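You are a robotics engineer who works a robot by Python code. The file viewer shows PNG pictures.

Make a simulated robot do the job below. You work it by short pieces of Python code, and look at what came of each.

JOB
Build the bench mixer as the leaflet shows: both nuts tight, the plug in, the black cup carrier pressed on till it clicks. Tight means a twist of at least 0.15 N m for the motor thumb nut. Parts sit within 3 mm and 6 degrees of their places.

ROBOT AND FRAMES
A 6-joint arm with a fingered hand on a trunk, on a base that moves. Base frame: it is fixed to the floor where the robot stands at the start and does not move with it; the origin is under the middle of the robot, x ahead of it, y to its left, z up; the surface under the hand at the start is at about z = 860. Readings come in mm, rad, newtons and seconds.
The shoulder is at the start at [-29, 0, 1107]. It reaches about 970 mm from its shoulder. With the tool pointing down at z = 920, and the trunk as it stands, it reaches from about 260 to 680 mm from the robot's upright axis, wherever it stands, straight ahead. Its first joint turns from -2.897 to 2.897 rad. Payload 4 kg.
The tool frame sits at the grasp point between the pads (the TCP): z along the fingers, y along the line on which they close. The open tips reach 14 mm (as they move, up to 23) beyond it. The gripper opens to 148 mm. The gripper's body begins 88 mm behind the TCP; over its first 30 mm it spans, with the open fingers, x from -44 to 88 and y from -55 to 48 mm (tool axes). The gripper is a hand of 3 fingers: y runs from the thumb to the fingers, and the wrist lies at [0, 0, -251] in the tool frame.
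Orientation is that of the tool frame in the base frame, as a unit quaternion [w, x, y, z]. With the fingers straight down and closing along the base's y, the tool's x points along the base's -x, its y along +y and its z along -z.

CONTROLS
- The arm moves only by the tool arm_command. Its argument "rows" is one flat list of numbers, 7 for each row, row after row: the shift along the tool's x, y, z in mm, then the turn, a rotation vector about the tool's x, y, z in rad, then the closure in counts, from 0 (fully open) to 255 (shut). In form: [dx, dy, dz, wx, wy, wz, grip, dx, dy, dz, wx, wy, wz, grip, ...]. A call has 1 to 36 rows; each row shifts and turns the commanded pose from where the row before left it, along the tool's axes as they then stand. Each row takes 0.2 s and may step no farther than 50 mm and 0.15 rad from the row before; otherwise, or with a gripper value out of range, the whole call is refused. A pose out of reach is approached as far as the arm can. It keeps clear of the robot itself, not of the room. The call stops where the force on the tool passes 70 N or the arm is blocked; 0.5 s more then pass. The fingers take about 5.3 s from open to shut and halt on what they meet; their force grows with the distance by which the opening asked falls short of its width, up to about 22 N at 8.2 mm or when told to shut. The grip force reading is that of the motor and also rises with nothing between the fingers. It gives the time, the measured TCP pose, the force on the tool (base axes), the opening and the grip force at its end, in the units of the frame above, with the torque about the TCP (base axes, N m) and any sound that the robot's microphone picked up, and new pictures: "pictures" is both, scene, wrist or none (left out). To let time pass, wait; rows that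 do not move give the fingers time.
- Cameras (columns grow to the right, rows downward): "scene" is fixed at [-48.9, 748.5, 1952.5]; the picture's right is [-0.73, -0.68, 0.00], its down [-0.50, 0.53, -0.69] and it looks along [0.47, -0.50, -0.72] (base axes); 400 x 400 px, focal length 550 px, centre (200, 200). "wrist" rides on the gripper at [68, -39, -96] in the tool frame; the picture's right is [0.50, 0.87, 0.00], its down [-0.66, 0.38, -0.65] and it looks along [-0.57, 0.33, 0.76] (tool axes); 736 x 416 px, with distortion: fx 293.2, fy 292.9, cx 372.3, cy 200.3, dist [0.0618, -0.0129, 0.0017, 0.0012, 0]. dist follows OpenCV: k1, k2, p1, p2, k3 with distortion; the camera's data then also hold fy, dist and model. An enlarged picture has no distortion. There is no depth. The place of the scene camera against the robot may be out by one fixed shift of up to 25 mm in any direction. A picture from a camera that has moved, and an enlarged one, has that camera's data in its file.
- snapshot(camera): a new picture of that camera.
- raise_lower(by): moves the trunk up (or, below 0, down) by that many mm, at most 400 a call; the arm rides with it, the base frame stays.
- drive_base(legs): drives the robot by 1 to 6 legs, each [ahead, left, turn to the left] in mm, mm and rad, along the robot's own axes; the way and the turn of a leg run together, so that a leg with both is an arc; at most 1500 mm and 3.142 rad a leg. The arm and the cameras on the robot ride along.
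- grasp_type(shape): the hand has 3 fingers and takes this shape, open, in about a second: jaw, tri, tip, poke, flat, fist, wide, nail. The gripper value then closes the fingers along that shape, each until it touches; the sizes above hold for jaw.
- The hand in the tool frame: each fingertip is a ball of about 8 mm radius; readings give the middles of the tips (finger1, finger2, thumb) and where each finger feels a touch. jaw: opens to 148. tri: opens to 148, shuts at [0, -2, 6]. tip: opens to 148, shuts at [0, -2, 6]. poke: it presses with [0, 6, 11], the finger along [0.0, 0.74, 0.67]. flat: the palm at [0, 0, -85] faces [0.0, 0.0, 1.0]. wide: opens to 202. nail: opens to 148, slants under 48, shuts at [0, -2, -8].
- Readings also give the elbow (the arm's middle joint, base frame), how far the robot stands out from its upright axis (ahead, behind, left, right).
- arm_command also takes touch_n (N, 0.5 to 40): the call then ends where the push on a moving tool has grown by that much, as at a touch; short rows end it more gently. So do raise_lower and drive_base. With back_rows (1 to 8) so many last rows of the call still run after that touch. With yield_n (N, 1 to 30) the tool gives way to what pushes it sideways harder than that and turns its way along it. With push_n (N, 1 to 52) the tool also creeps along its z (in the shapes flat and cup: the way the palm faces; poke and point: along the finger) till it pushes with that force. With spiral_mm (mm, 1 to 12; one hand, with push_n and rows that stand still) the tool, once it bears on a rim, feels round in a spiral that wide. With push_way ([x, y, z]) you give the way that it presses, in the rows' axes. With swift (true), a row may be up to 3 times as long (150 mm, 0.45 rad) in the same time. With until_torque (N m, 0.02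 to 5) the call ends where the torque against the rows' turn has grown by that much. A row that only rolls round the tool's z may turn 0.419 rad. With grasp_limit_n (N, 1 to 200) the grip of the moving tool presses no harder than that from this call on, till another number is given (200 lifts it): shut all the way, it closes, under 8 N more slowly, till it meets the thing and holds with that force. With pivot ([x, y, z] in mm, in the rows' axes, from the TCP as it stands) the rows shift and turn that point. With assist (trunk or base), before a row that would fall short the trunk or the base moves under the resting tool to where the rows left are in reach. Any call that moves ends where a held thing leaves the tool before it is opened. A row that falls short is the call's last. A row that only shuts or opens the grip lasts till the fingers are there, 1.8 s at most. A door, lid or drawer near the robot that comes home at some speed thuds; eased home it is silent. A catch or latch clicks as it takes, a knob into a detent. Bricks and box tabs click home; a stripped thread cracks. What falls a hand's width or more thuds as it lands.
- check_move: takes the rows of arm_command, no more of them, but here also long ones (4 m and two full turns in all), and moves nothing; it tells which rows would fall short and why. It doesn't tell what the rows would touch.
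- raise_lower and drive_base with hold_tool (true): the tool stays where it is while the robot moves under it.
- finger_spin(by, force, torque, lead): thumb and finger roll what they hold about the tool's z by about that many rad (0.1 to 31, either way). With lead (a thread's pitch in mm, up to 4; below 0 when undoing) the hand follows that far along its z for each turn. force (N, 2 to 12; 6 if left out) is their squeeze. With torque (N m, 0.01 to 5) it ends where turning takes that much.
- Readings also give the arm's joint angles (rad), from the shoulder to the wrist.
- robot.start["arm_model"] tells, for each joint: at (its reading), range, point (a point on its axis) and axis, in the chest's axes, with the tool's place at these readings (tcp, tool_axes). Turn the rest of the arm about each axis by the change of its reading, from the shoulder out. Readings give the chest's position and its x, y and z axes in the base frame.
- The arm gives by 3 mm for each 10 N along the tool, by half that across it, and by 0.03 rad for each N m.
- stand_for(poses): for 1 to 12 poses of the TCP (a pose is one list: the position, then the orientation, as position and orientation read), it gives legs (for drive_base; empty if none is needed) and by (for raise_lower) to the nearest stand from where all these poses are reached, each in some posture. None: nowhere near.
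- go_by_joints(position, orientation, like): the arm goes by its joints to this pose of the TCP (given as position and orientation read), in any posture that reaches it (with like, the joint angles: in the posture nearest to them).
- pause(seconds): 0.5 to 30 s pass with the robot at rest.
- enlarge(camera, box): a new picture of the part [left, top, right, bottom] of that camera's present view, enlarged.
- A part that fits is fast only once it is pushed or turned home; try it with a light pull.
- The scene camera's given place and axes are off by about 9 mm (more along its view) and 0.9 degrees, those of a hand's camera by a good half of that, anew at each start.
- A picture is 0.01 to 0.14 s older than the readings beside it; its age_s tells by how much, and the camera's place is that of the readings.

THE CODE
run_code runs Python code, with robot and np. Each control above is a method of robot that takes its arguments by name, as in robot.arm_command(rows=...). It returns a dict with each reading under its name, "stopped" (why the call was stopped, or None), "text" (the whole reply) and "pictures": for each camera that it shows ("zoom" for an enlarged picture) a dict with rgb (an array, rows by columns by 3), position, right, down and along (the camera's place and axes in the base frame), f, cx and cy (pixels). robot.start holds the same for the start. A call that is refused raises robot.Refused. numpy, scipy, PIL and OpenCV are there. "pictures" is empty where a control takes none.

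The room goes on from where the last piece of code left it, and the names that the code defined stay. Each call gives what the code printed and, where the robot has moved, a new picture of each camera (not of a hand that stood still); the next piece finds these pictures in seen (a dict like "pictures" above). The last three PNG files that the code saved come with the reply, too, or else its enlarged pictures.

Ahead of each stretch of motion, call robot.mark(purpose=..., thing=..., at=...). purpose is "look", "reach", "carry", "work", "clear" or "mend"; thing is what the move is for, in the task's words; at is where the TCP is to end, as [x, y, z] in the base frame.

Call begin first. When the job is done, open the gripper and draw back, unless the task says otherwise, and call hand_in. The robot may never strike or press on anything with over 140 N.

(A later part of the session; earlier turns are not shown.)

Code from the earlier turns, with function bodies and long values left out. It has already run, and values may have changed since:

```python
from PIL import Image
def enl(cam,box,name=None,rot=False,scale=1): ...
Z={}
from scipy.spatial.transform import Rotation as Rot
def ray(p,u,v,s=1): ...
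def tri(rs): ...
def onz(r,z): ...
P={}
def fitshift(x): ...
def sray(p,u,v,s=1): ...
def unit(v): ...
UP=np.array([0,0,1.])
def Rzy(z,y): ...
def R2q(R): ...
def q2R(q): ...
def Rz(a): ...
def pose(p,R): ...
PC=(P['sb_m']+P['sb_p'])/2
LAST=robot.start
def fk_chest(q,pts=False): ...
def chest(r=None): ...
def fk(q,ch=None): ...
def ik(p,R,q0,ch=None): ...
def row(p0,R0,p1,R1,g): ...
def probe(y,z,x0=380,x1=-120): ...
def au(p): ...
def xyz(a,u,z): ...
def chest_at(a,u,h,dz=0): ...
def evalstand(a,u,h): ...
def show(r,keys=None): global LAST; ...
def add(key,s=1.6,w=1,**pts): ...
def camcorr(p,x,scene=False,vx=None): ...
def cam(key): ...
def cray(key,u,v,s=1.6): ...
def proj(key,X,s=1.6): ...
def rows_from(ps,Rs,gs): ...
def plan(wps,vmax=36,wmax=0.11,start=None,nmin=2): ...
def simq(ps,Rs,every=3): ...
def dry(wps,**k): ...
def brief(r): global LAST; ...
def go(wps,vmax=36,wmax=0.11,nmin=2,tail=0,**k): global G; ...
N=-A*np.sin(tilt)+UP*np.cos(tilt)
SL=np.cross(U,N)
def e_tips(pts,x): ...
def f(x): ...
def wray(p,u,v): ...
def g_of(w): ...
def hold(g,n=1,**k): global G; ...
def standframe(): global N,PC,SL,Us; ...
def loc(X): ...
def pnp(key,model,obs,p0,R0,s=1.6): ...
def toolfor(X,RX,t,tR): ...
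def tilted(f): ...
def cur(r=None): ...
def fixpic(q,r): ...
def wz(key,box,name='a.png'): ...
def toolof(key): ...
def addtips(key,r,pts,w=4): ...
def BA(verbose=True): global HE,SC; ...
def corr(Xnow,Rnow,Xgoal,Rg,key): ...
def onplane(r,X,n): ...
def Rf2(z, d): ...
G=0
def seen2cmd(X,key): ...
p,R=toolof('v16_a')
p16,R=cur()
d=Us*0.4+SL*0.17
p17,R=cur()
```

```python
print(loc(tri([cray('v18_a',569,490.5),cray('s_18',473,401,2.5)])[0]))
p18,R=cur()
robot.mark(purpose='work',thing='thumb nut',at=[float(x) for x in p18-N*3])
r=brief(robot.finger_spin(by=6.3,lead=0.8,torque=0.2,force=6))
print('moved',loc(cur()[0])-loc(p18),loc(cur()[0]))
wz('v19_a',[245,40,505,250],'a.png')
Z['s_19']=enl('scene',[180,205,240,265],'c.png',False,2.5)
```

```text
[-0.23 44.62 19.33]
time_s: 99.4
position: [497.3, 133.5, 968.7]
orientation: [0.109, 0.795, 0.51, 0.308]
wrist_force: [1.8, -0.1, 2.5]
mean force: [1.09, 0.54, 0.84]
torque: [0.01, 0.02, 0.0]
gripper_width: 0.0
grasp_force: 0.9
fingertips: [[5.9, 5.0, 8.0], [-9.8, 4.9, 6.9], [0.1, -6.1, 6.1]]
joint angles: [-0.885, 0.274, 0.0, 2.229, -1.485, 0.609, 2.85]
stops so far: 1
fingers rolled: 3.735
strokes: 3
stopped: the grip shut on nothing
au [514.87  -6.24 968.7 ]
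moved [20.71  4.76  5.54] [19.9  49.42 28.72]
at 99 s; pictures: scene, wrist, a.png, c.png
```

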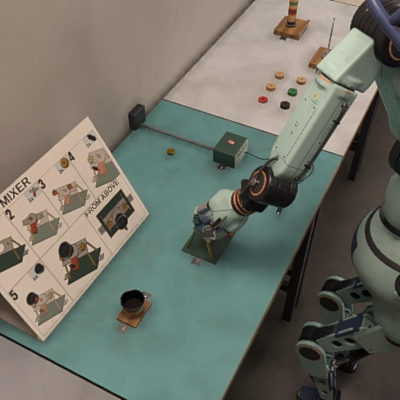

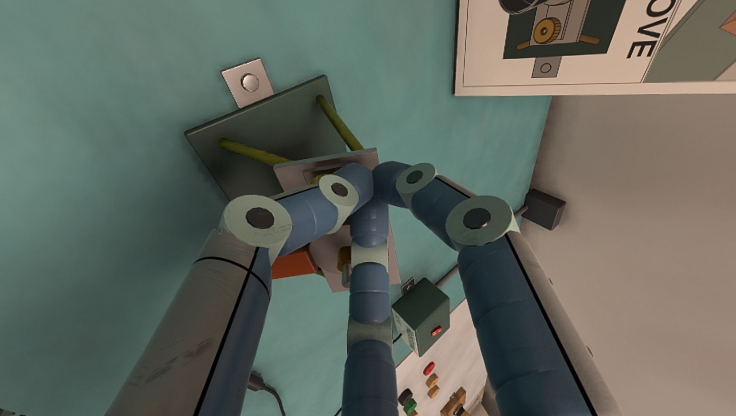

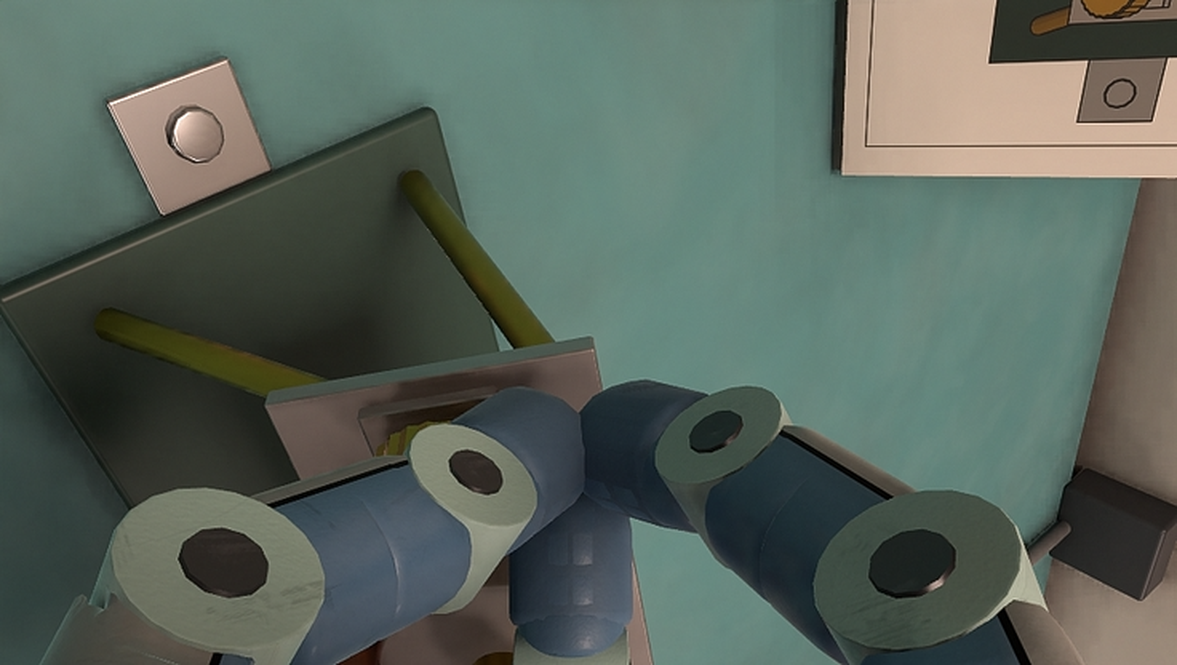

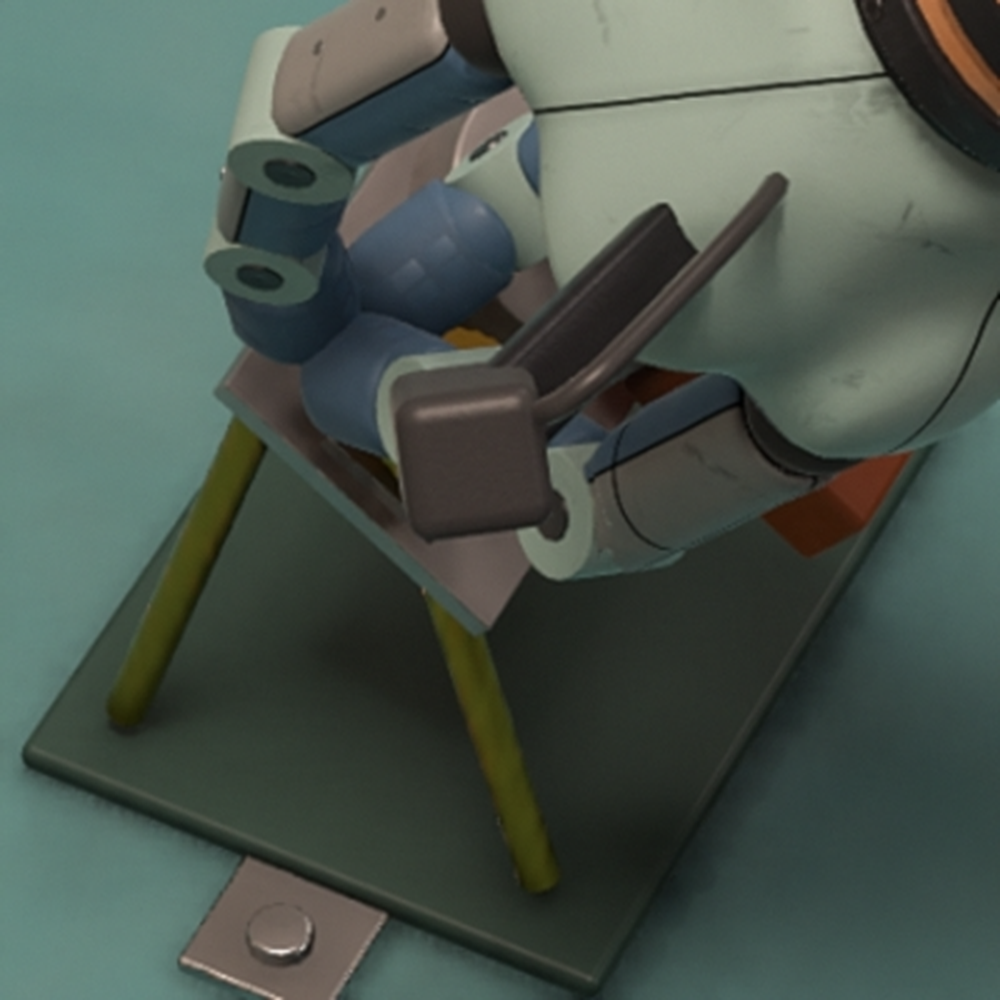

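```python
def st(s,u,n): return PC+SL*s+Us*u+N*n
Rp2=Rf2(-N,Us)@Rz(120)
p,R=cur();print(Rot.from_matrix(R.T@Rp2).as_rotvec()*57.3)
robot.mark(purpose='mend',thing='thumb nut',at=[float(x) for x in st(-.3,45,21)])
r=go([(p+N*12,R,G),(st(-.3,45,42),Rp2,g_of(28))],vmax=6,wmax=.14,tail=1)
wz('v20_a',[245,20,505,260],'a.png')
Z['s_20']=enl('scene',[180,205,240,265],'c.png',False,2.5)
```

```text
[  2.79   1.2  -69.63]
time_s: 102.7
position: [475.8, 125.3, 966.3]
orientation: [0.242, 0.36, 0.881, 0.188]
wrist_force: [-0.6, -0.3, -0.1]
torque: [0.03, 0.02, 0.0]
gripper_width: 30.7
grasp_force: 0.1
fingertips: [[19.9, 11.6, 6.4], [-19.4, 10.8, 6.1], [0.0, -23.5, 5.6]]
joint angles: [-0.901, 0.232, 0.0, 2.283, -1.456, 0.574, 1.627]
joints allow a turn about the tool's z of: [1.396, -4.538]
stops so far: 1
au [491.95  -8.31 966.3 ]
at 103 s; pictures: scene, wrist, a.png, c.png
```

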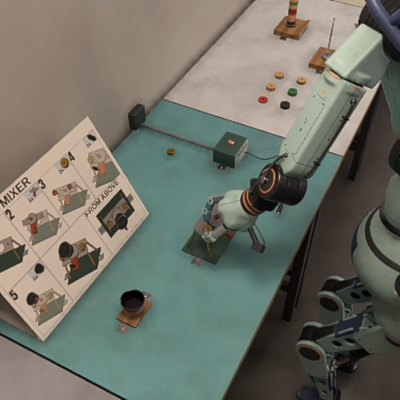

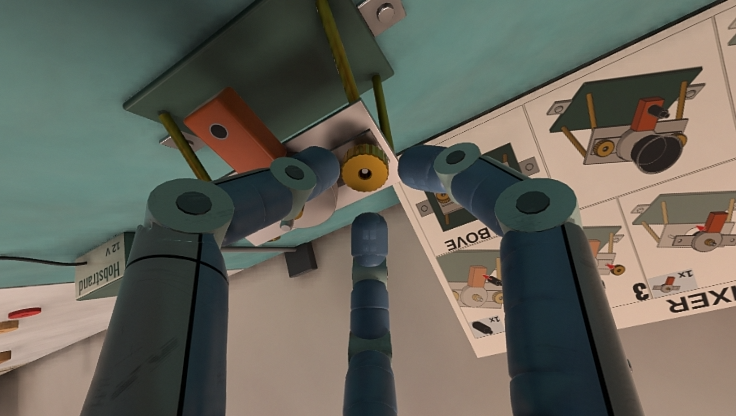

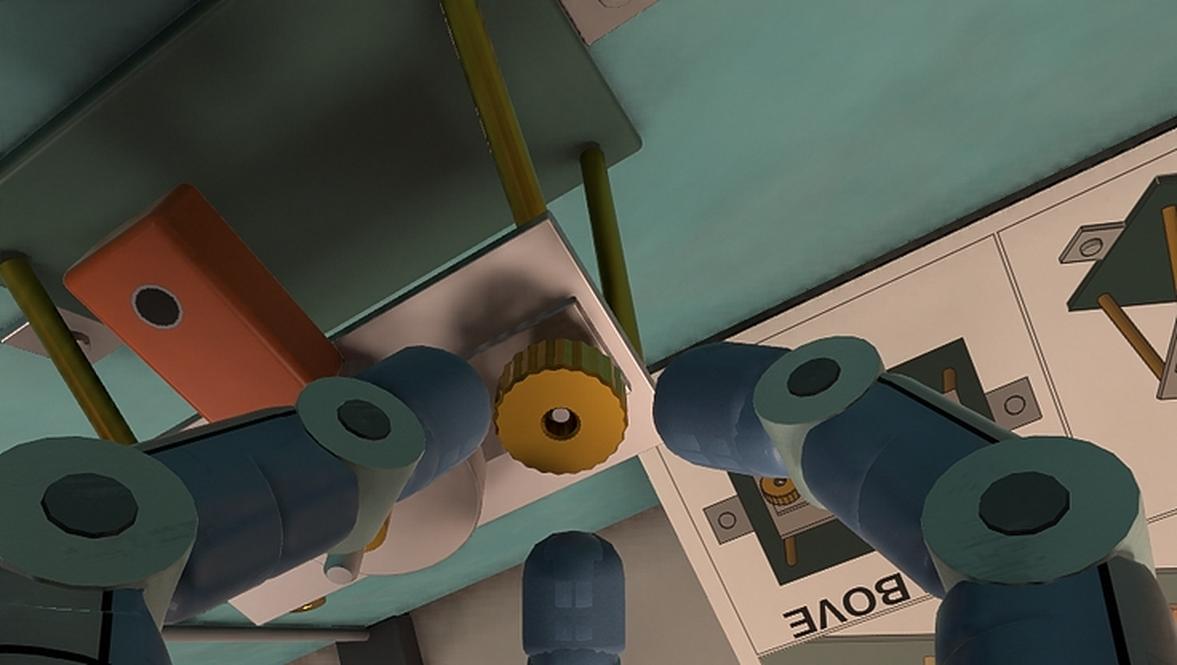

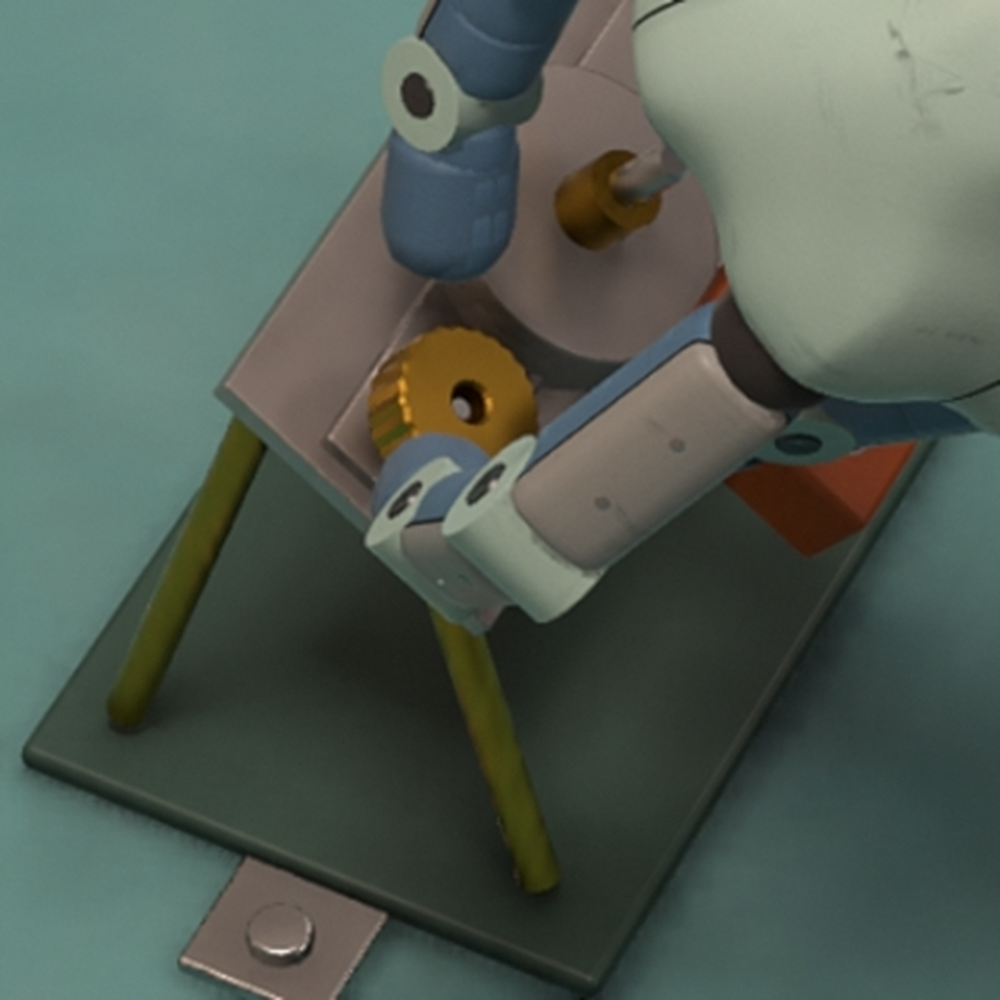

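```python
add('v20_a',fsh=(339,575),fsock=(157,307),n20=(561,423),pl_lo_p=(550,219),pl_hi_m=(253,626))
add('s_20',s=2.5,n20=(472,403))
BA(['n20']);standframe()
print(loc(P['n20']),loc(P['tip_p']),loc(P['fsock']),loc(P['fsh']))
p,R=toolof('v20_a');print(R.T@(P['n20']-p),loc(p),loc(cur()[0]),np.array([SL,Us,N])@R[:,2]*57.3)
# nut height from the early side view
n1=P['nut1'];o,_=cam('w_motor');dh=unit((o-n1)*[1,1,0])
for rad,uv in ((11.5,(170,101)),(8,(168,91)),(7,(168,91))): print(rad,tri([cray('w_motor',*uv),(n1+dh*rad,UP)])[0][2]-n1[2])
print(P['nut1'][2],P['nut2'][2],P['tab1'][2],P['btab1'][2],P['hole_m'][2],P['hole_m2'][2])
Image.fromarray(Z['w_motor']['rgb']).crop((50,40,160,140)).resize((880,800),Image.BICUBIC).point(lambda v:min(255,v*2)).save('b.png')
wz('v20_b',[325,120,415,205],'a.png')
```

```text
n20 [486.45 126.35 949.  ] au [502.49 -10.18 949.  ] sd [0.58 0.4  0.64]
cost 61.1 HE [ 0.48 -3.31 -0.05] [0.36 0.36 0.2 ] sd [0.25 0.34 0.53] [0.08 0.06 0.1 ]
{'v1': [-0.04, 0.23, 0.11, 0.03, 0.02, -0.01], 'v10': [-0.62, -0.18, -0.08, 0.02, 0.02, -0.01], 'v11': [0.17, 0.14, -0.23, -0.02, -0.02, 0.0], 'v12': [-0.32, 0.03, 0.21, 0.04, 0.03, -0.02], 'v13': [0.68, 0.05, 0.1, 0.0, -0.04, -0.02], 'v14': [0.43, 0.28, 0.09, 0.01, -0.02, -0.01], 'v16': [0.28, 0.0, -0.05, 0.0, -0.01, -0.01], 'v2': [-0.32, 0.18, -0.24, 0.03, 0.0, -0.03], 'v20': [-0.2, 0.39, -0.14, -0.01, 0.01, 0.06], 'v3': [0.16, 0.11, 0.02, 0.0, -0.01, 0.01], 'v6': [0.21, -0.38, -0.11, -0.09, 0.02, 0.02], 'v7': [0.1, -0.23, 0.05, 0.0, -0.01, -0.01], 'v8': [-0.22, -0.28, -0.08, 0.01, 0.0, 0.0], 'v9': [-0.23, -0.4, 0.41, 0.02, 0.0, 0.04], 'w': [-0.34, 0.36, -0.24, -0.02, -0.01, 0.02]}
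big ('pl_hi_m', 'v20_a', 158.125, 391.25, 1) [2.01 0.29]
PC [509.47  86.15 933.77] head 15.425546744122268 tilt 35.55767013259484 [array([ -0.34, -44.63,  15.76]), array([-0.3 , 45.  , 15.75])]
[-0.5  44.88 19.08] [-0.3  45.   15.75] [-49.63   0.68  16.37] [-1.23  0.86 34.15]
[-1.61 -1.52 20.93] [-0.04 46.98 40.02] [-0.2  46.81 40.14] [  0.12   0.16 -57.3 ]
11.5 -8.667644806120165
8 -13.674355315321577
7 -14.4314038727681
872.8668911050656 871.3381965610118 861.3597186811742 861.0511145400712 879.8907457439401 879.7593857692026
at 103 s; pictures: b.png, a.png
```

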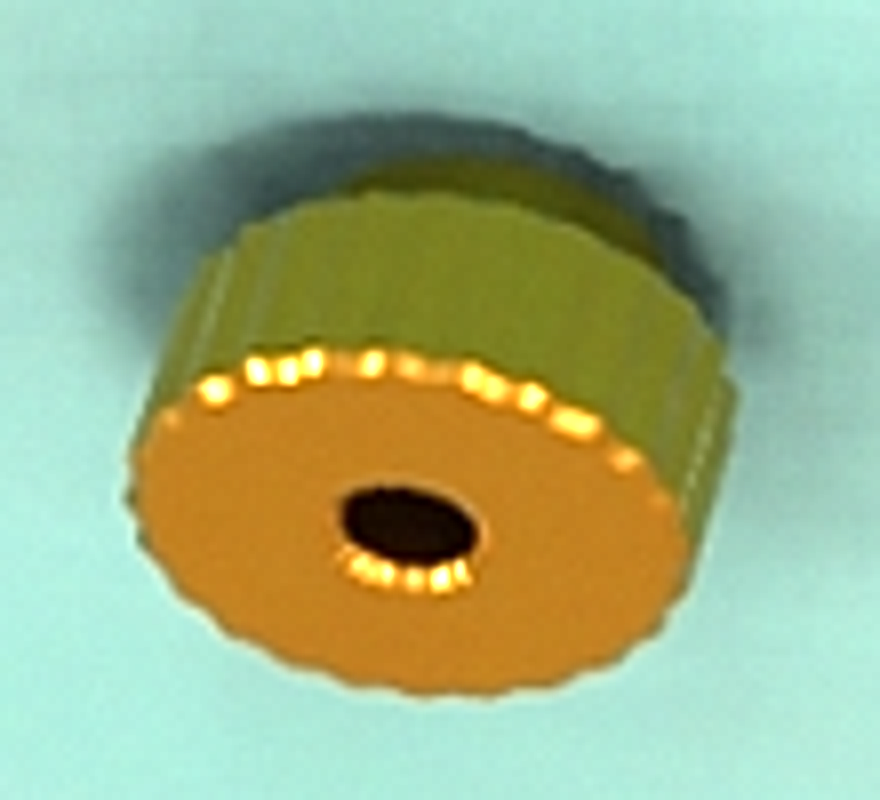

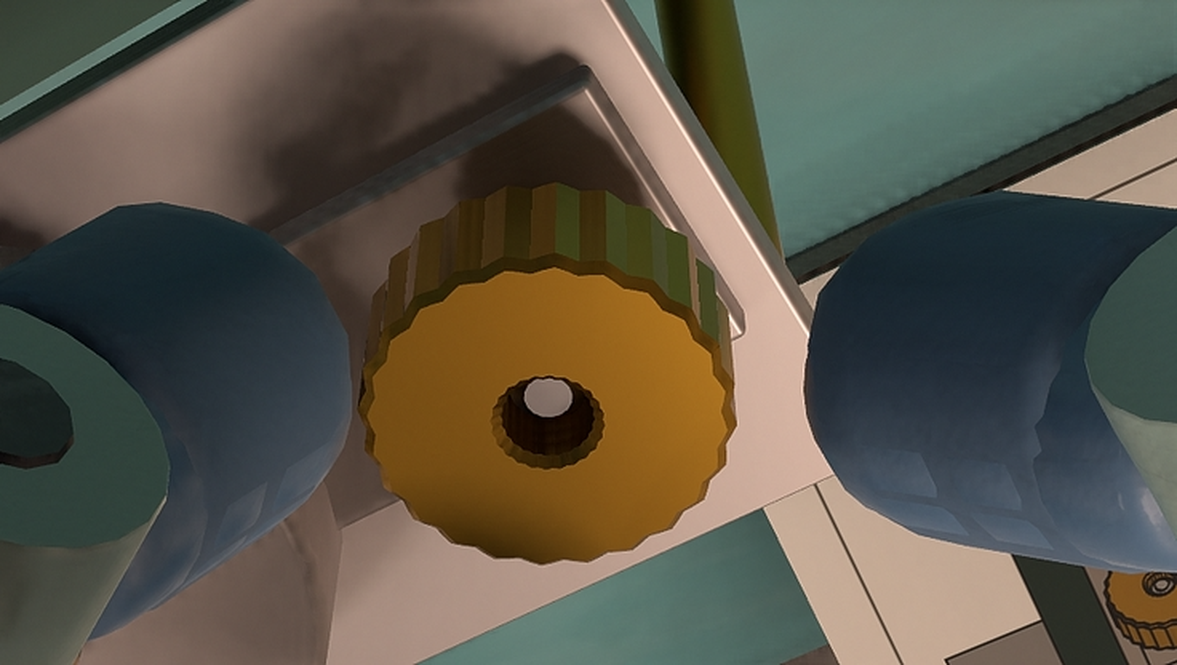

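```python
B=np.array([SL,Us,N])
Rp2=Rf2(-N,Us)@Rz(120)
t=seen2cmd(st(-.35,44.95,21.5),'v20_a')-Rp2@[-.5,-.5,0]
robot.mark(purpose='work',thing='thumb nut',at=[float(x) for x in t])
GO=G;GC=g_of(12)
r=go([(t+N*10,Rp2@Rz(-15),G),(t,Rp2@Rz(-22),G)],vmax=5,wmax=.12)
def line(r,tag=''):
    global LAST
    LAST=r;p,R=cur()
    print(tag,'t',r['time_s'],'pos',loc(p).round(1),'yaw',round(float(Rot.from_matrix(RREF.T@R).as_rotvec()[2]*57.3),1),'F',(B@r.get('mean force',r['wrist_force'])).round(1),'T',(B@r['torque']).round(2),'w',r['gripper_width'],r['grasp_force'],r['stopped'] or '',r.get('sound',''),[l for l in r['text'].split('\n') if 'sound' in l or 'heard' in l] or '')
    return r
RREF=Rp2
r=line(robot.arm_command(rows=[0,0,0,0,0,0,GC],grasp_limit_n=9),'shut');G=GC
print(r['fingertips'],r.get('touch'))
w=float(np.radians(44)/3)
r=line(robot.arm_command(rows=[0,0,.033,0,0,w,GC]*3,until_torque=.12),'fwd')
print(r['fingertips'],r.get('touch'))
wz('v21_a',[295,130,445,240],'a.png')
Z['s_21']=enl('scene',[180,205,240,265],'c.png',False,2.5)
```

```text
time_s: 104.2
position: [483.7, 125.6, 952.2]
orientation: [0.272, 0.188, 0.934, 0.137]
wrist_force: [0.0, 0.0, 0.3]
torque: [0.0, -0.03, 0.02]
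gripper_width: 30.7
grasp_force: 0.1
fingertips: [[19.9, 11.6, 6.4], [-19.4, 10.8, 6.1], [0.0, -23.5, 5.6]]
joint angles: [-0.873, 0.278, 0.0, 2.265, -1.504, 0.557, 1.285]
joints allow a turn about the tool's z of: [1.745, -4.189]
stops so far: 1
au [499.64 -10.16 952.2 ]
shut t 105.3 pos [-1.2 45.2 22.8] yaw -21.7 F [ 0.3 -0.3 -0.1] T [ 0.   -0.02  0.01] w 22.2 5.9   
[[14.5, 8.1, 4.9], [-15.2, 9.0, 4.6], [0.0, -18.2, 4.6]] [[7.7, 4.8, 5.2], [-10.0, 5.0, 5.2], [1.5, -11.6, 5.3]]
fwd t 106.4 pos [-0.3 45.1 22.2] yaw 22.3 F [ 1.5 -0.2 -0.7] T [-0.01  0.01  0.  ] w 22.5 6.6   
[[14.5, 8.1, 4.9], [-15.2, 9.0, 4.6], [0.3, -17.1, 4.9]] [[9.5, 6.0, 4.6], [-9.7, 5.4, 5.1], [1.2, -11.0, 5.0]]
at 106 s; pictures: scene, wrist, a.png, c.png
```

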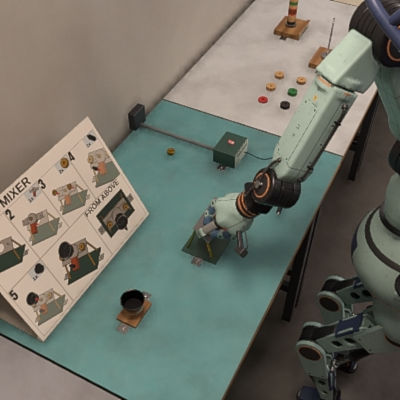

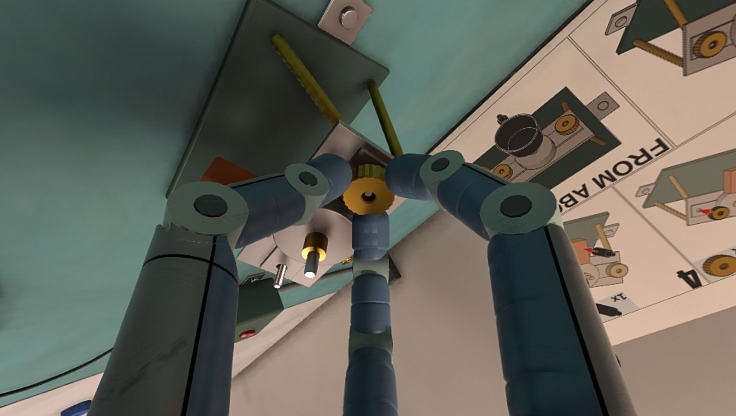

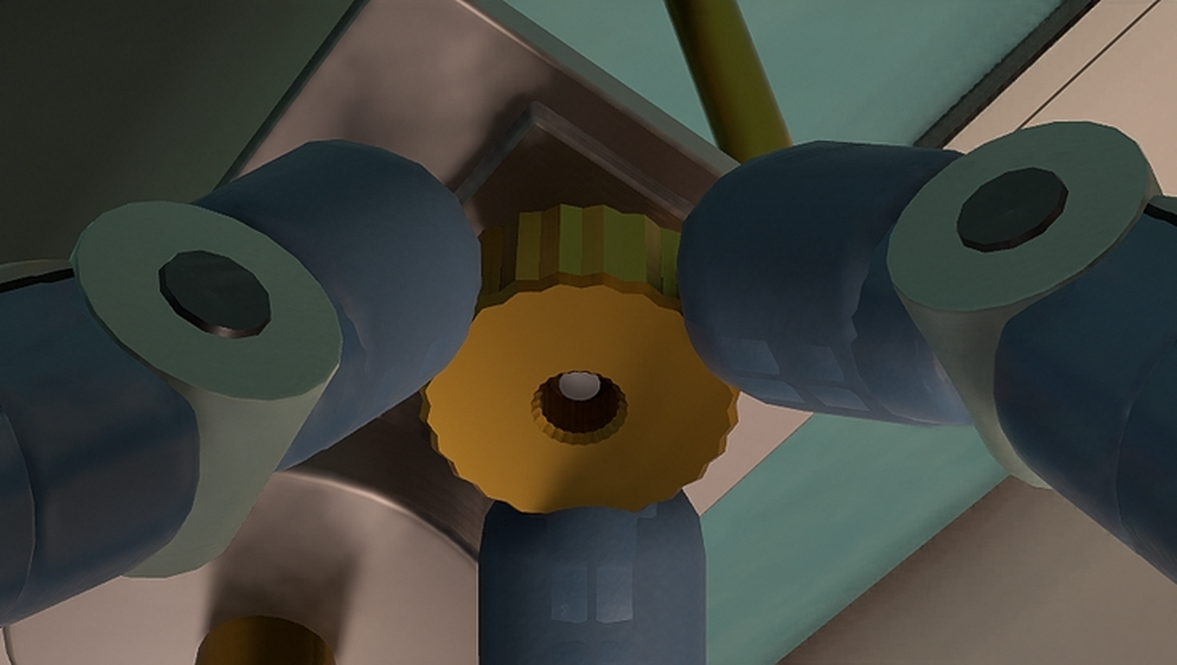

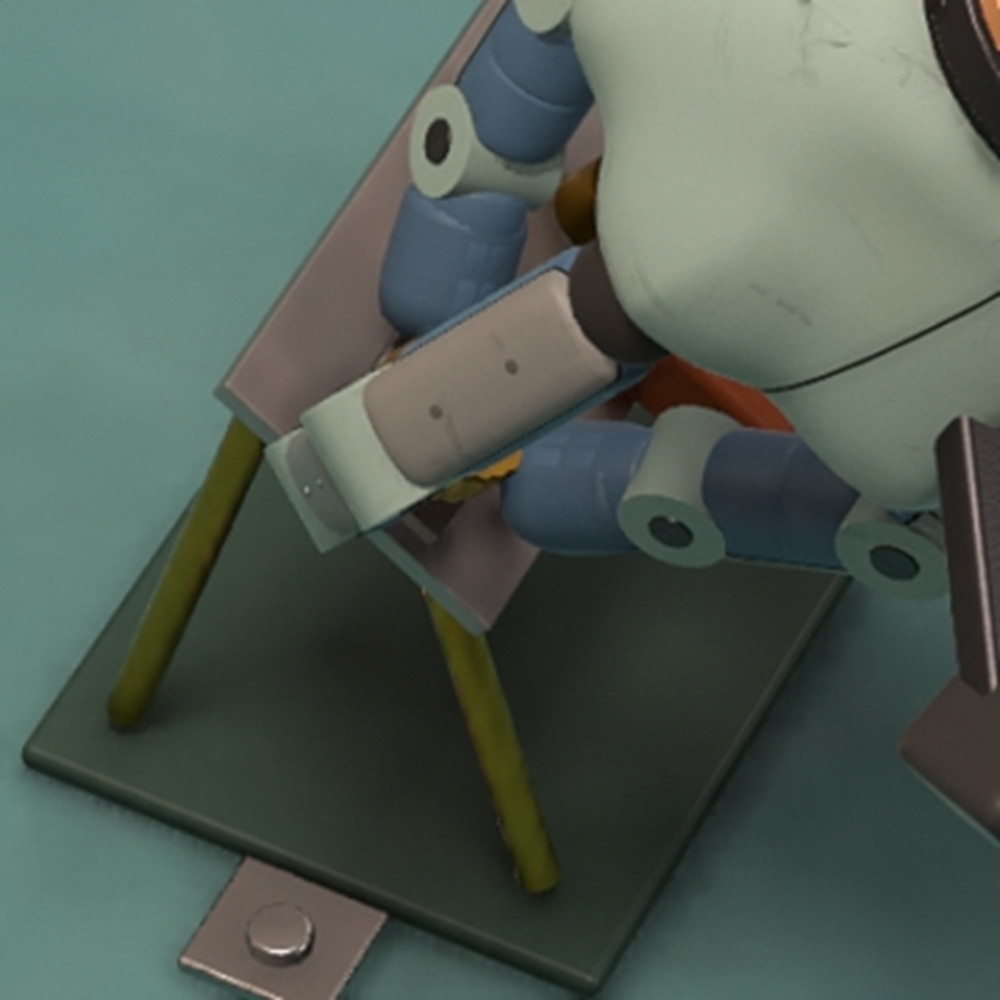

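```python
def yaw(): return float(Rot.from_matrix(RREF.T@cur()[1]).as_rotvec()[2])
def strokes(n,dz0=0,dz=0.1,half=22,ut=.12,shift=None):
    global G
    for i in range(n):
        b=float((-np.radians(half)-yaw())/2);z=(dz0 if i==0 else 0)/2
        sx,sy=(cur()[1].T@shift)[:2] if (shift is not None and i==0) else (0,0)
        r=robot.arm_command(rows=[0,0,0,0,0,0,GO, float(sx),float(sy),z,0,0,b,GO, 0,0,z,0,0,b,GO, 0,0,0,0,0,0,GC]);G=GC
        line(r,'back')
        if r['stopped'] or r['gripper_width']<17: return r
        w=float((np.radians(half)-yaw())/3)
        r=line(robot.arm_command(rows=[0,0,dz/3,0,0,w,GC]*3,until_torque=ut),'fwd ')
        if r['stopped'] or r['gripper_width']<17 or np.linalg.norm(r['wrist_force'])>7: return r
    return r
r=strokes(7,dz0=.6)
print(r['fingertips'],r.get('touch'))
wz('v22_a',[295,130,445,240],'a.png')
```

```text
back t 109.1 pos [-1.2 44.6 22.4] yaw -22.1 F [ 0.9 -0.2 -0.6] T [ 0.04  0.01 -0.  ] w 19.9 6.5   
fwd  t 110.2 pos [-0.8 44.9 22.4] yaw 22.0 F [ 0.2  0.1 -0.1] T [ 0.    0.04 -0.01] w 19.7 6.4   
back t 112.9 pos [-1.8 44.8 21.8] yaw -22.0 F [-0.2 -0.4 -0.4] T [0.   0.   0.02] w 22.3 5.6   
fwd  t 114.0 pos [-0.2 45.3 21.8] yaw 22.0 F [-0.6  1.2 -1.3] T [0.04 0.01 0.01] w 21.2 5.7   
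back t 116.7 pos [-0.2 45.4 21.7] yaw -22.1 F [0.9 0.6 0. ] T [-0.01 -0.01 -0.01] w 20.7 6.3   
fwd  t 117.7 pos [-0.3 45.2 21.6] yaw 22.0 F [ 3.1 -1.2 -2.1] T [-0.   -0.01  0.04] w 20.9 9.1   
back t 120.4 pos [-1.  44.9 21.8] yaw -22.0 F [ 1.3 -0.4 -1.5] T [-0.05 -0.04  0.01] w 22.4 5.7   
fwd  t 121.6 pos [-0.3 44.1 21.6] yaw 22.2 F [ 1.  -0.1 -0.6] T [-0.04 -0.03  0.04] w 22.0 6.6   
back t 124.2 pos [-0.8 44.6 21.5] yaw -22.0 F [ 0.9 -0.8 -0.4] T [-0.02 -0.01  0.01] w 22.1 6.4   
fwd  t 125.3 pos [-1.  45.4 21.8] yaw 22.0 F [ 1.8 -0.1 -1.3] T [-0.    0.    0.01] w 21.9 9.0   
back t 128.2 pos [-1.  44.9 21.9] yaw -22.0 F [ 0.9 -1.2 -0.6] T [-0.02 -0.02  0.  ] w 22.2 6.1   
fwd  t 129.3 pos [-0.6 45.1 22.7] yaw 22.0 F [ 2.3 -1.9 -1.3] T [-0.07 -0.03  0.03] w 21.4 8.8   
back t 131.9 pos [-0.9 45.5 22.5] yaw -22.1 F [ 0.3 -1.  -0.6] T [-0.03  0.01  0.01] w 20.6 6.7   
fwd  t 133.0 pos [-0.5 45.  22.2] yaw 22.0 F [1.2 0.1 0.2] T [ 0.   -0.01  0.05] w 20.7 6.3   
[[13.9, 7.8, 5.3], [-14.9, 8.6, 5.1], [-0.5, -17.0, 6.6]] [[10.3, 5.5, 5.4], [-9.6, 6.0, 4.4], [-1.1, -12.2, 6.6]]
at 133 s; pictures: scene, wrist, a.png
```

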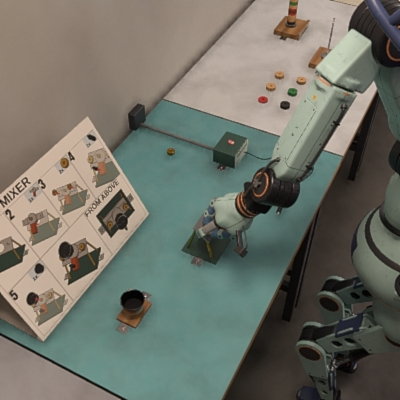

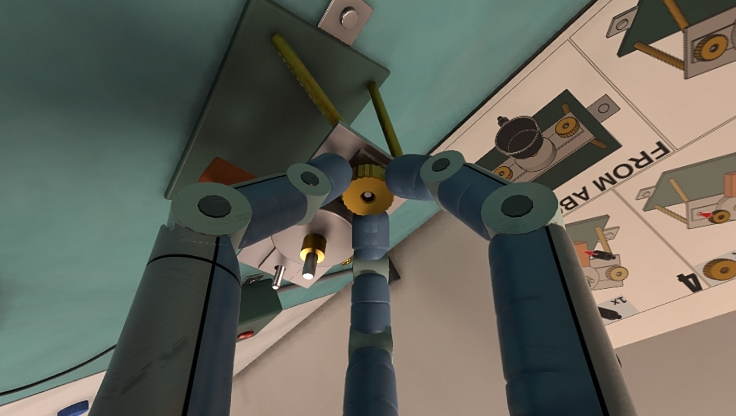

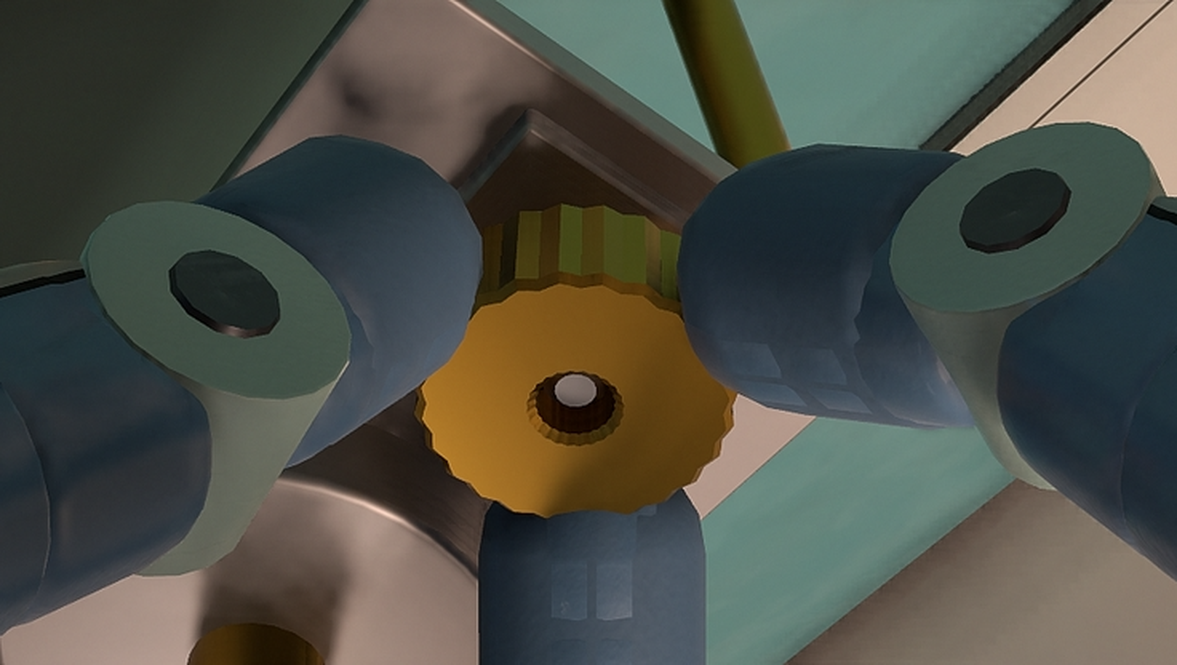

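```python
r=strokes(9,half=24,dz=.1,shift=SL*.25-Us*.1)
print(r['fingertips'],r.get('touch'))
wz('v23_a',[295,130,445,240],'a.png')
```

```text
back t 135.9 pos [-0.8 45.  21. ] yaw -24.1 F [ 1.  -0.6 -1.1] T [-0.04  0.02  0.04] w 21.8 6.2   
fwd  t 137.0 pos [-0.7 45.4 21.2] yaw 24.1 F [ 1.2 -0.9 -1.5] T [0.   0.01 0.01] w 21.4 6.8   
Traceback (most recent call last):
  File "code63", line 1, in <module>
    r=strokes(9,half=24,dz=.1,shift=SL*.25-Us*.1)
  File "code62", line 7, in strokes
    r=robot.arm_command(rows=[0,0,0,0,0,0,GO, float(sx),float(sy),z,0,0,b,GO, 0,0,z,0,0,b,GO, 0,0,0,0,0,0,GC]);G=GC
Refused: row 2 steps farther than a row can; nothing moved
at 137 s; pictures: scene, wrist
```

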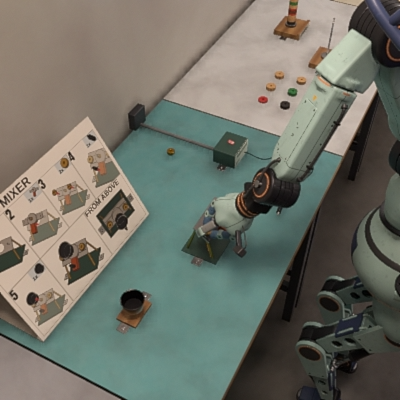

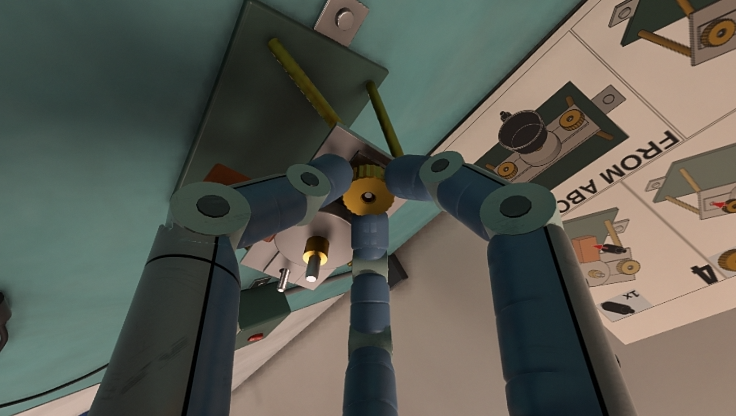

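```python
def strokes(n,dz0=0,dz=0.1,half=24,ut=.12,shift=None):
    global G
    for i in range(n):
        b=float((-np.radians(half)-yaw())/3);z=(dz0 if i==0 else 0)/2
        sx,sy=(cur()[1].T@shift)[:2] if (shift is not None and i==0) else (0,0)
        r=robot.arm_command(rows=[0,0,0,0,0,0,GO, float(sx),float(sy),z,0,0,b,GO, 0,0,z,0,0,b,GO, 0,0,0,0,0,b,GO, 0,0,0,0,0,0,GC]);G=GC
        line(r,'back')
        if r['stopped'] or r['gripper_width']<17: return r
        w=float((np.radians(half)-yaw())/3)
        r=line(robot.arm_command(rows=[0,0,dz/3,0,0,w,GC]*3,until_torque=ut),'fwd ')
        if r['stopped'] or r['gripper_width']<17 or np.linalg.norm(r['wrist_force'])>7 or N@r['torque']>.1: return r
    return r
r=strokes(7,dz=.08)
print(r['fingertips'],r.get('touch'))
wz('v23_a',[295,130,445,240],'a.png')
```

```text
back t 140.1 pos [-0.4 45.7 21.2] yaw -24.1 F [ 0.7 -0.3 -0.4] T [-0.    0.01 -0.01] w 22.3 6.4   
fwd  t 141.2 pos [-0.6 45.2 20.9] yaw 24.2 F [ 1.9 -1.3 -1.2] T [-0.02 -0.02  0.02] w 23.3 9.0   
back t 144.0 pos [-0.8 45.  21. ] yaw -24.3 F [ 1.  -1.3 -0.6] T [-0.03 -0.01 -0.03] w 19.8 6.5   
fwd  t 145.1 pos [-1.6 44.7 21.3] yaw 24.2 F [ 0.8 -2.9 -0.6] T [-0.02  0.02  0.04] w 18.2 8.0   
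back t 148.0 pos [-1.4 45.6 22.2] yaw -24.2 F [ 0.5 -0.2 -0.3] T [-0.02  0.   -0.01] w 19.6 6.6   
fwd  t 149.1 pos [-0.4 44.4 21.9] yaw 24.0 F [ 0.3 -1.   1.5] T [0.01 0.   0.02] w 20.0 6.1   
back t 151.9 pos [-0.4 44.7 22.2] yaw -24.0 F [ 0.5 -0.7  0.4] T [-0.02 -0.03  0.02] w 20.9 6.1   
fwd  t 153.0 pos [-0.  44.5 21.8] yaw 24.2 F [ 0.4 -1.2 -0.4] T [0.02 0.   0.04] w 22.6 6.2   
back t 155.9 pos [ 0.  45.  20.9] yaw -24.1 F [ 1.1  0.3 -0.8] T [ 0.05 -0.01 -0.02] w 20.4 6.6   
fwd  t 156.9 pos [ 0.  44.3 20.9] yaw 24.4 F [ 2.8 -0.1 -2.1] T [-0.02 -0.02  0.02] w 20.4 7.5   
back t 159.8 pos [-1.1 45.3 21.5] yaw -24.6 F [ 2.2  0.7 -1.8] T [ 0.   -0.03 -0.  ] w 22.2 7.4   
fwd  t 161.1 pos [-0.5 45.2 21.4] yaw 24.4 F [ 2.8 -1.2 -1.9] T [-0.01 -0.    0.04] w 21.2 8.9   
back t 164.0 pos [-0.6 45.8 21.5] yaw -24.3 F [-0.2 -1.2 -0.5] T [ 0.    0.01 -0.  ] w 21.5 9.0   
fwd  t 165.2 pos [-0.5 44.9 21.1] yaw 24.1 F [ 3.2  0.7 -2.5] T [0.01 0.01 0.02] w 21.2 9.2   
[[13.5, 7.4, 4.7], [-15.0, 8.9, 5.2], [0.4, -16.5, 5.4]] [[10.5, 3.9, 4.5], [-10.1, 6.6, 5.1], [-1.1, -11.4, 4.6]]
at 165 s; pictures: scene, wrist, a.png
```

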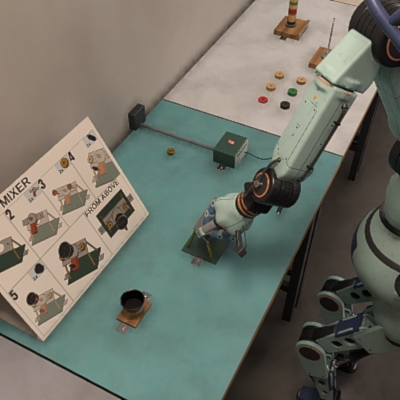

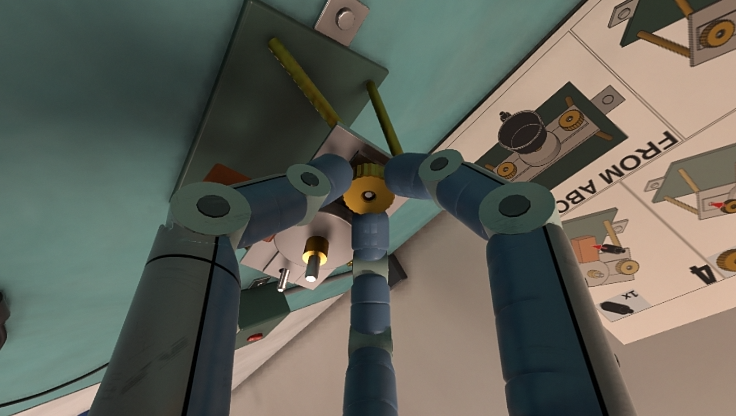

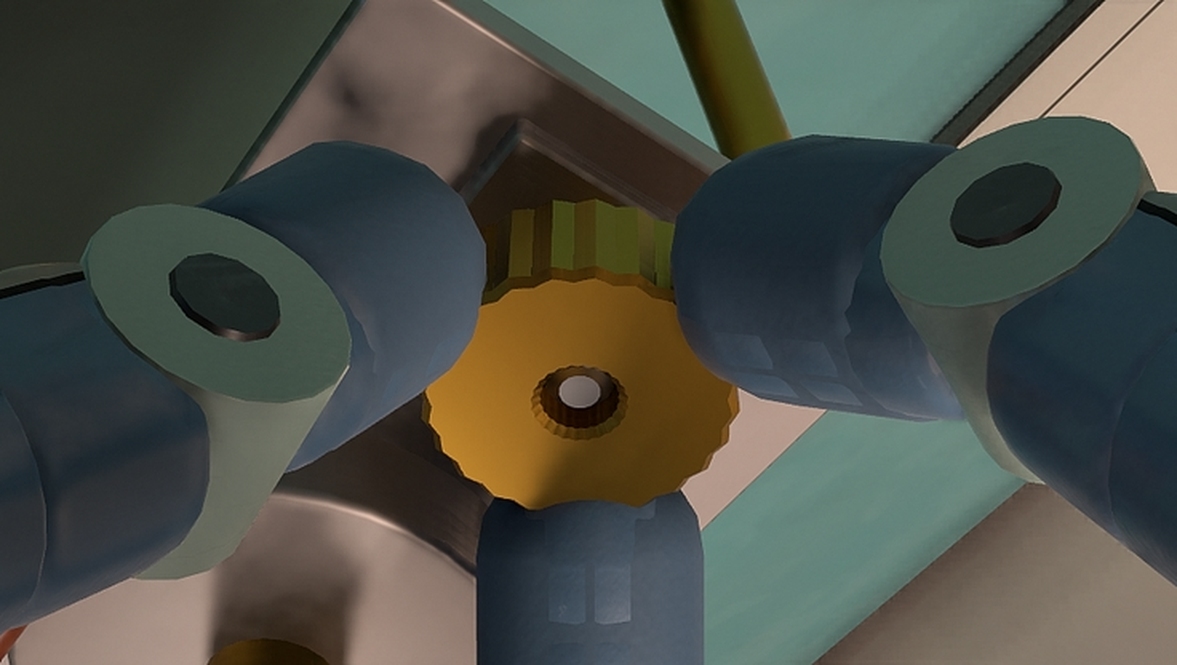

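```python
r=strokes(8,dz=.07,dz0=.2,shift=SL*.2)
print(r['fingertips'],r.get('touch'))
wz('v24_a',[295,130,445,240],'a.png')
```

```text
back t 168.1 pos [-0.6 45.  21.4] yaw -24.1 F [ 0.5 -1.1 -0.4] T [-0.02 -0.01  0.01] w 21.9 6.2   
fwd  t 169.2 pos [-0.1 44.9 21.4] yaw 24.1 F [ 1.1 -0.8 -0.1] T [-0.02 -0.02  0.04] w 20.7 5.8   
back t 172.1 pos [-0.4 46.  21. ] yaw -24.1 F [ 0.8  0.3 -0.7] T [ 0.01  0.03 -0.02] w 22.9 8.6   
fwd  t 173.2 pos [ 0.2 45.1 21.2] yaw 24.1 F [ 1.5  0.7 -1.1] T [ 0.04 -0.04 -0.  ] w 22.1 9.1   
back t 176.1 pos [-1.  45.  21.6] yaw -24.1 F [-0.4 -2.6 -1.4] T [-0.01 -0.01  0.02] w 20.9 5.4   
fwd  t 177.2 pos [-0.5 44.5 21. ] yaw 23.9 F [ 1.3  0.7 -1.9] T [ 0.   -0.01  0.05] w 21.7 6.3   
back t 180.1 pos [-1.1 45.9 21.1] yaw -24.0 F [ 0.8 -0.7 -1.3] T [-0.01 -0.03 -0.02] w 21.1 6.4   
fwd  t 181.4 pos [-0.7 44.9 20.6] yaw 24.3 F [ 3.5 -2.  -2.2] T [-0.03 -0.01  0.01] w 21.5 8.7   
back t 185.3 pos [-0.8 45.2 21.2] yaw -24.2 F [0.8 0.1 0.3] T [-0.01 -0.05  0.02] w 20.3 6.7   
fwd  t 186.4 pos [-0.6 44.9 21.1] yaw 24.1 F [ 1.2 -0.6 -0.7] T [-0.01  0.01  0.07] w 20.1 8.1   
back t 189.5 pos [-1.  45.  21.4] yaw -24.1 F [ 0.4 -1.1 -0.3] T [0.02 0.01 0.  ] w 20.5 6.1   
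fwd  t 190.7 pos [-0.3 45.  21.1] yaw 24.1 F [ 1.8  0.6 -0.1] T [-0.01  0.01  0.11] w 20.8 8.8   
[[14.1, 7.4, 4.9], [-13.1, 12.0, 5.4], [-0.7, -17.3, 4.9]] [[8.9, 5.3, 5.1], [-8.7, 8.5, 6.4], [-0.3, -11.6, 4.9]]
at 191 s; pictures: scene, wrist, a.png
```

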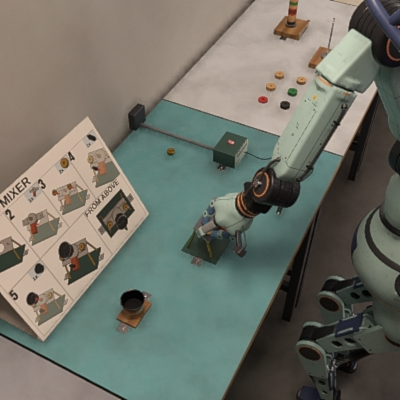

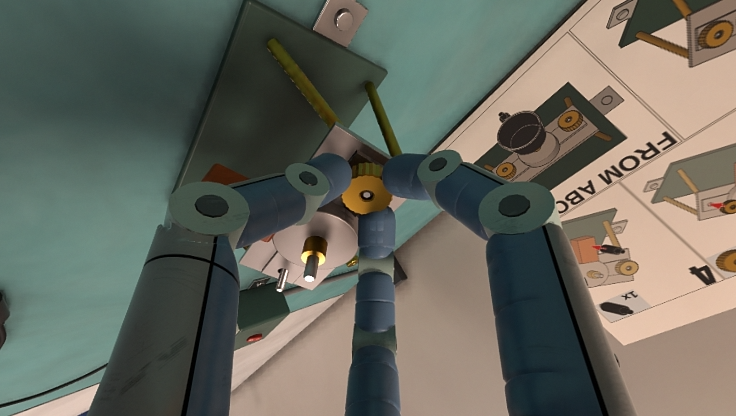

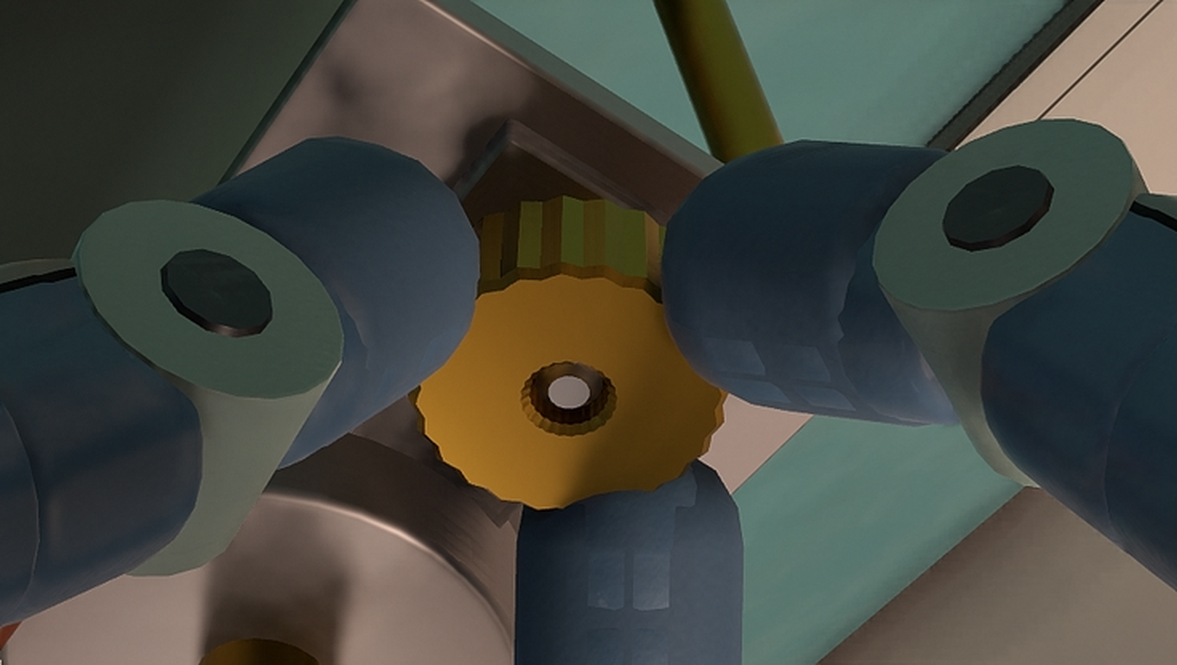

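```python
def strokes(n,dz0=0,dz=0.1,lo=-24,hi=24,ut=.12,shift=None,nf=3):
    global G
    for i in range(n):
        b=float((np.radians(lo)-yaw())/3);z=(dz0 if i==0 else 0)/2
        sx,sy=(cur()[1].T@shift)[:2] if (shift is not None and i==0) else (0,0)
        r=robot.arm_command(rows=[0,0,0,0,0,0,GO, float(sx),float(sy),0,0,0,b,GO, 0,0,z,0,0,b,GO, 0,0,z,0,0,b,GO, 0,0,0,0,0,0,GC]);G=GC
        line(r,'back')
        if r['stopped'] or r['gripper_width']<16: return r
        w=float((np.radians(hi)-yaw())/nf)
        r=line(robot.arm_command(rows=[0,0,dz/nf,0,0,w,GC]*nf,until_torque=ut),'fwd ')
        print('     tips deg',[round(float(np.degrees(np.arctan2(t[1],t[0]))-a),1) for t,a in zip(r['fingertips'],(30,150,-90))])
        if r['stopped'] or r['gripper_width']<16 or np.linalg.norm(r['wrist_force'])>7 or N@r['torque']>.09: return r
    return r
r=strokes(6,dz=.03,lo=-22,hi=18)
print(r['fingertips'],r.get('touch'))
wz('v25_a',[295,130,445,240],'a.png')
```

```text
back t 194.2 pos [ 0.2 44.3 21.7] yaw -22.1 F [ 0.8 -2.6 -0.5] T [-0.03 -0.   -0.  ] w 21.7 8.9   
fwd  t 195.3 pos [-0.3 46.2 22.3] yaw 17.9 F [ 1.4  1.5 -0.2] T [0.01 0.02 0.11] w 21.2 8.9   
     tips deg [-16.3, -11.8, 0.7]
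[[14.8, 3.6, 4.1], [-13.3, 11.9, 4.6], [0.2, -16.6, 5.0]] [[9.3, 3.8, 3.6], [-10.0, 7.0, 5.3], [-1.0, -10.7, 4.6]]
at 195 s; pictures: scene, wrist, a.png
```

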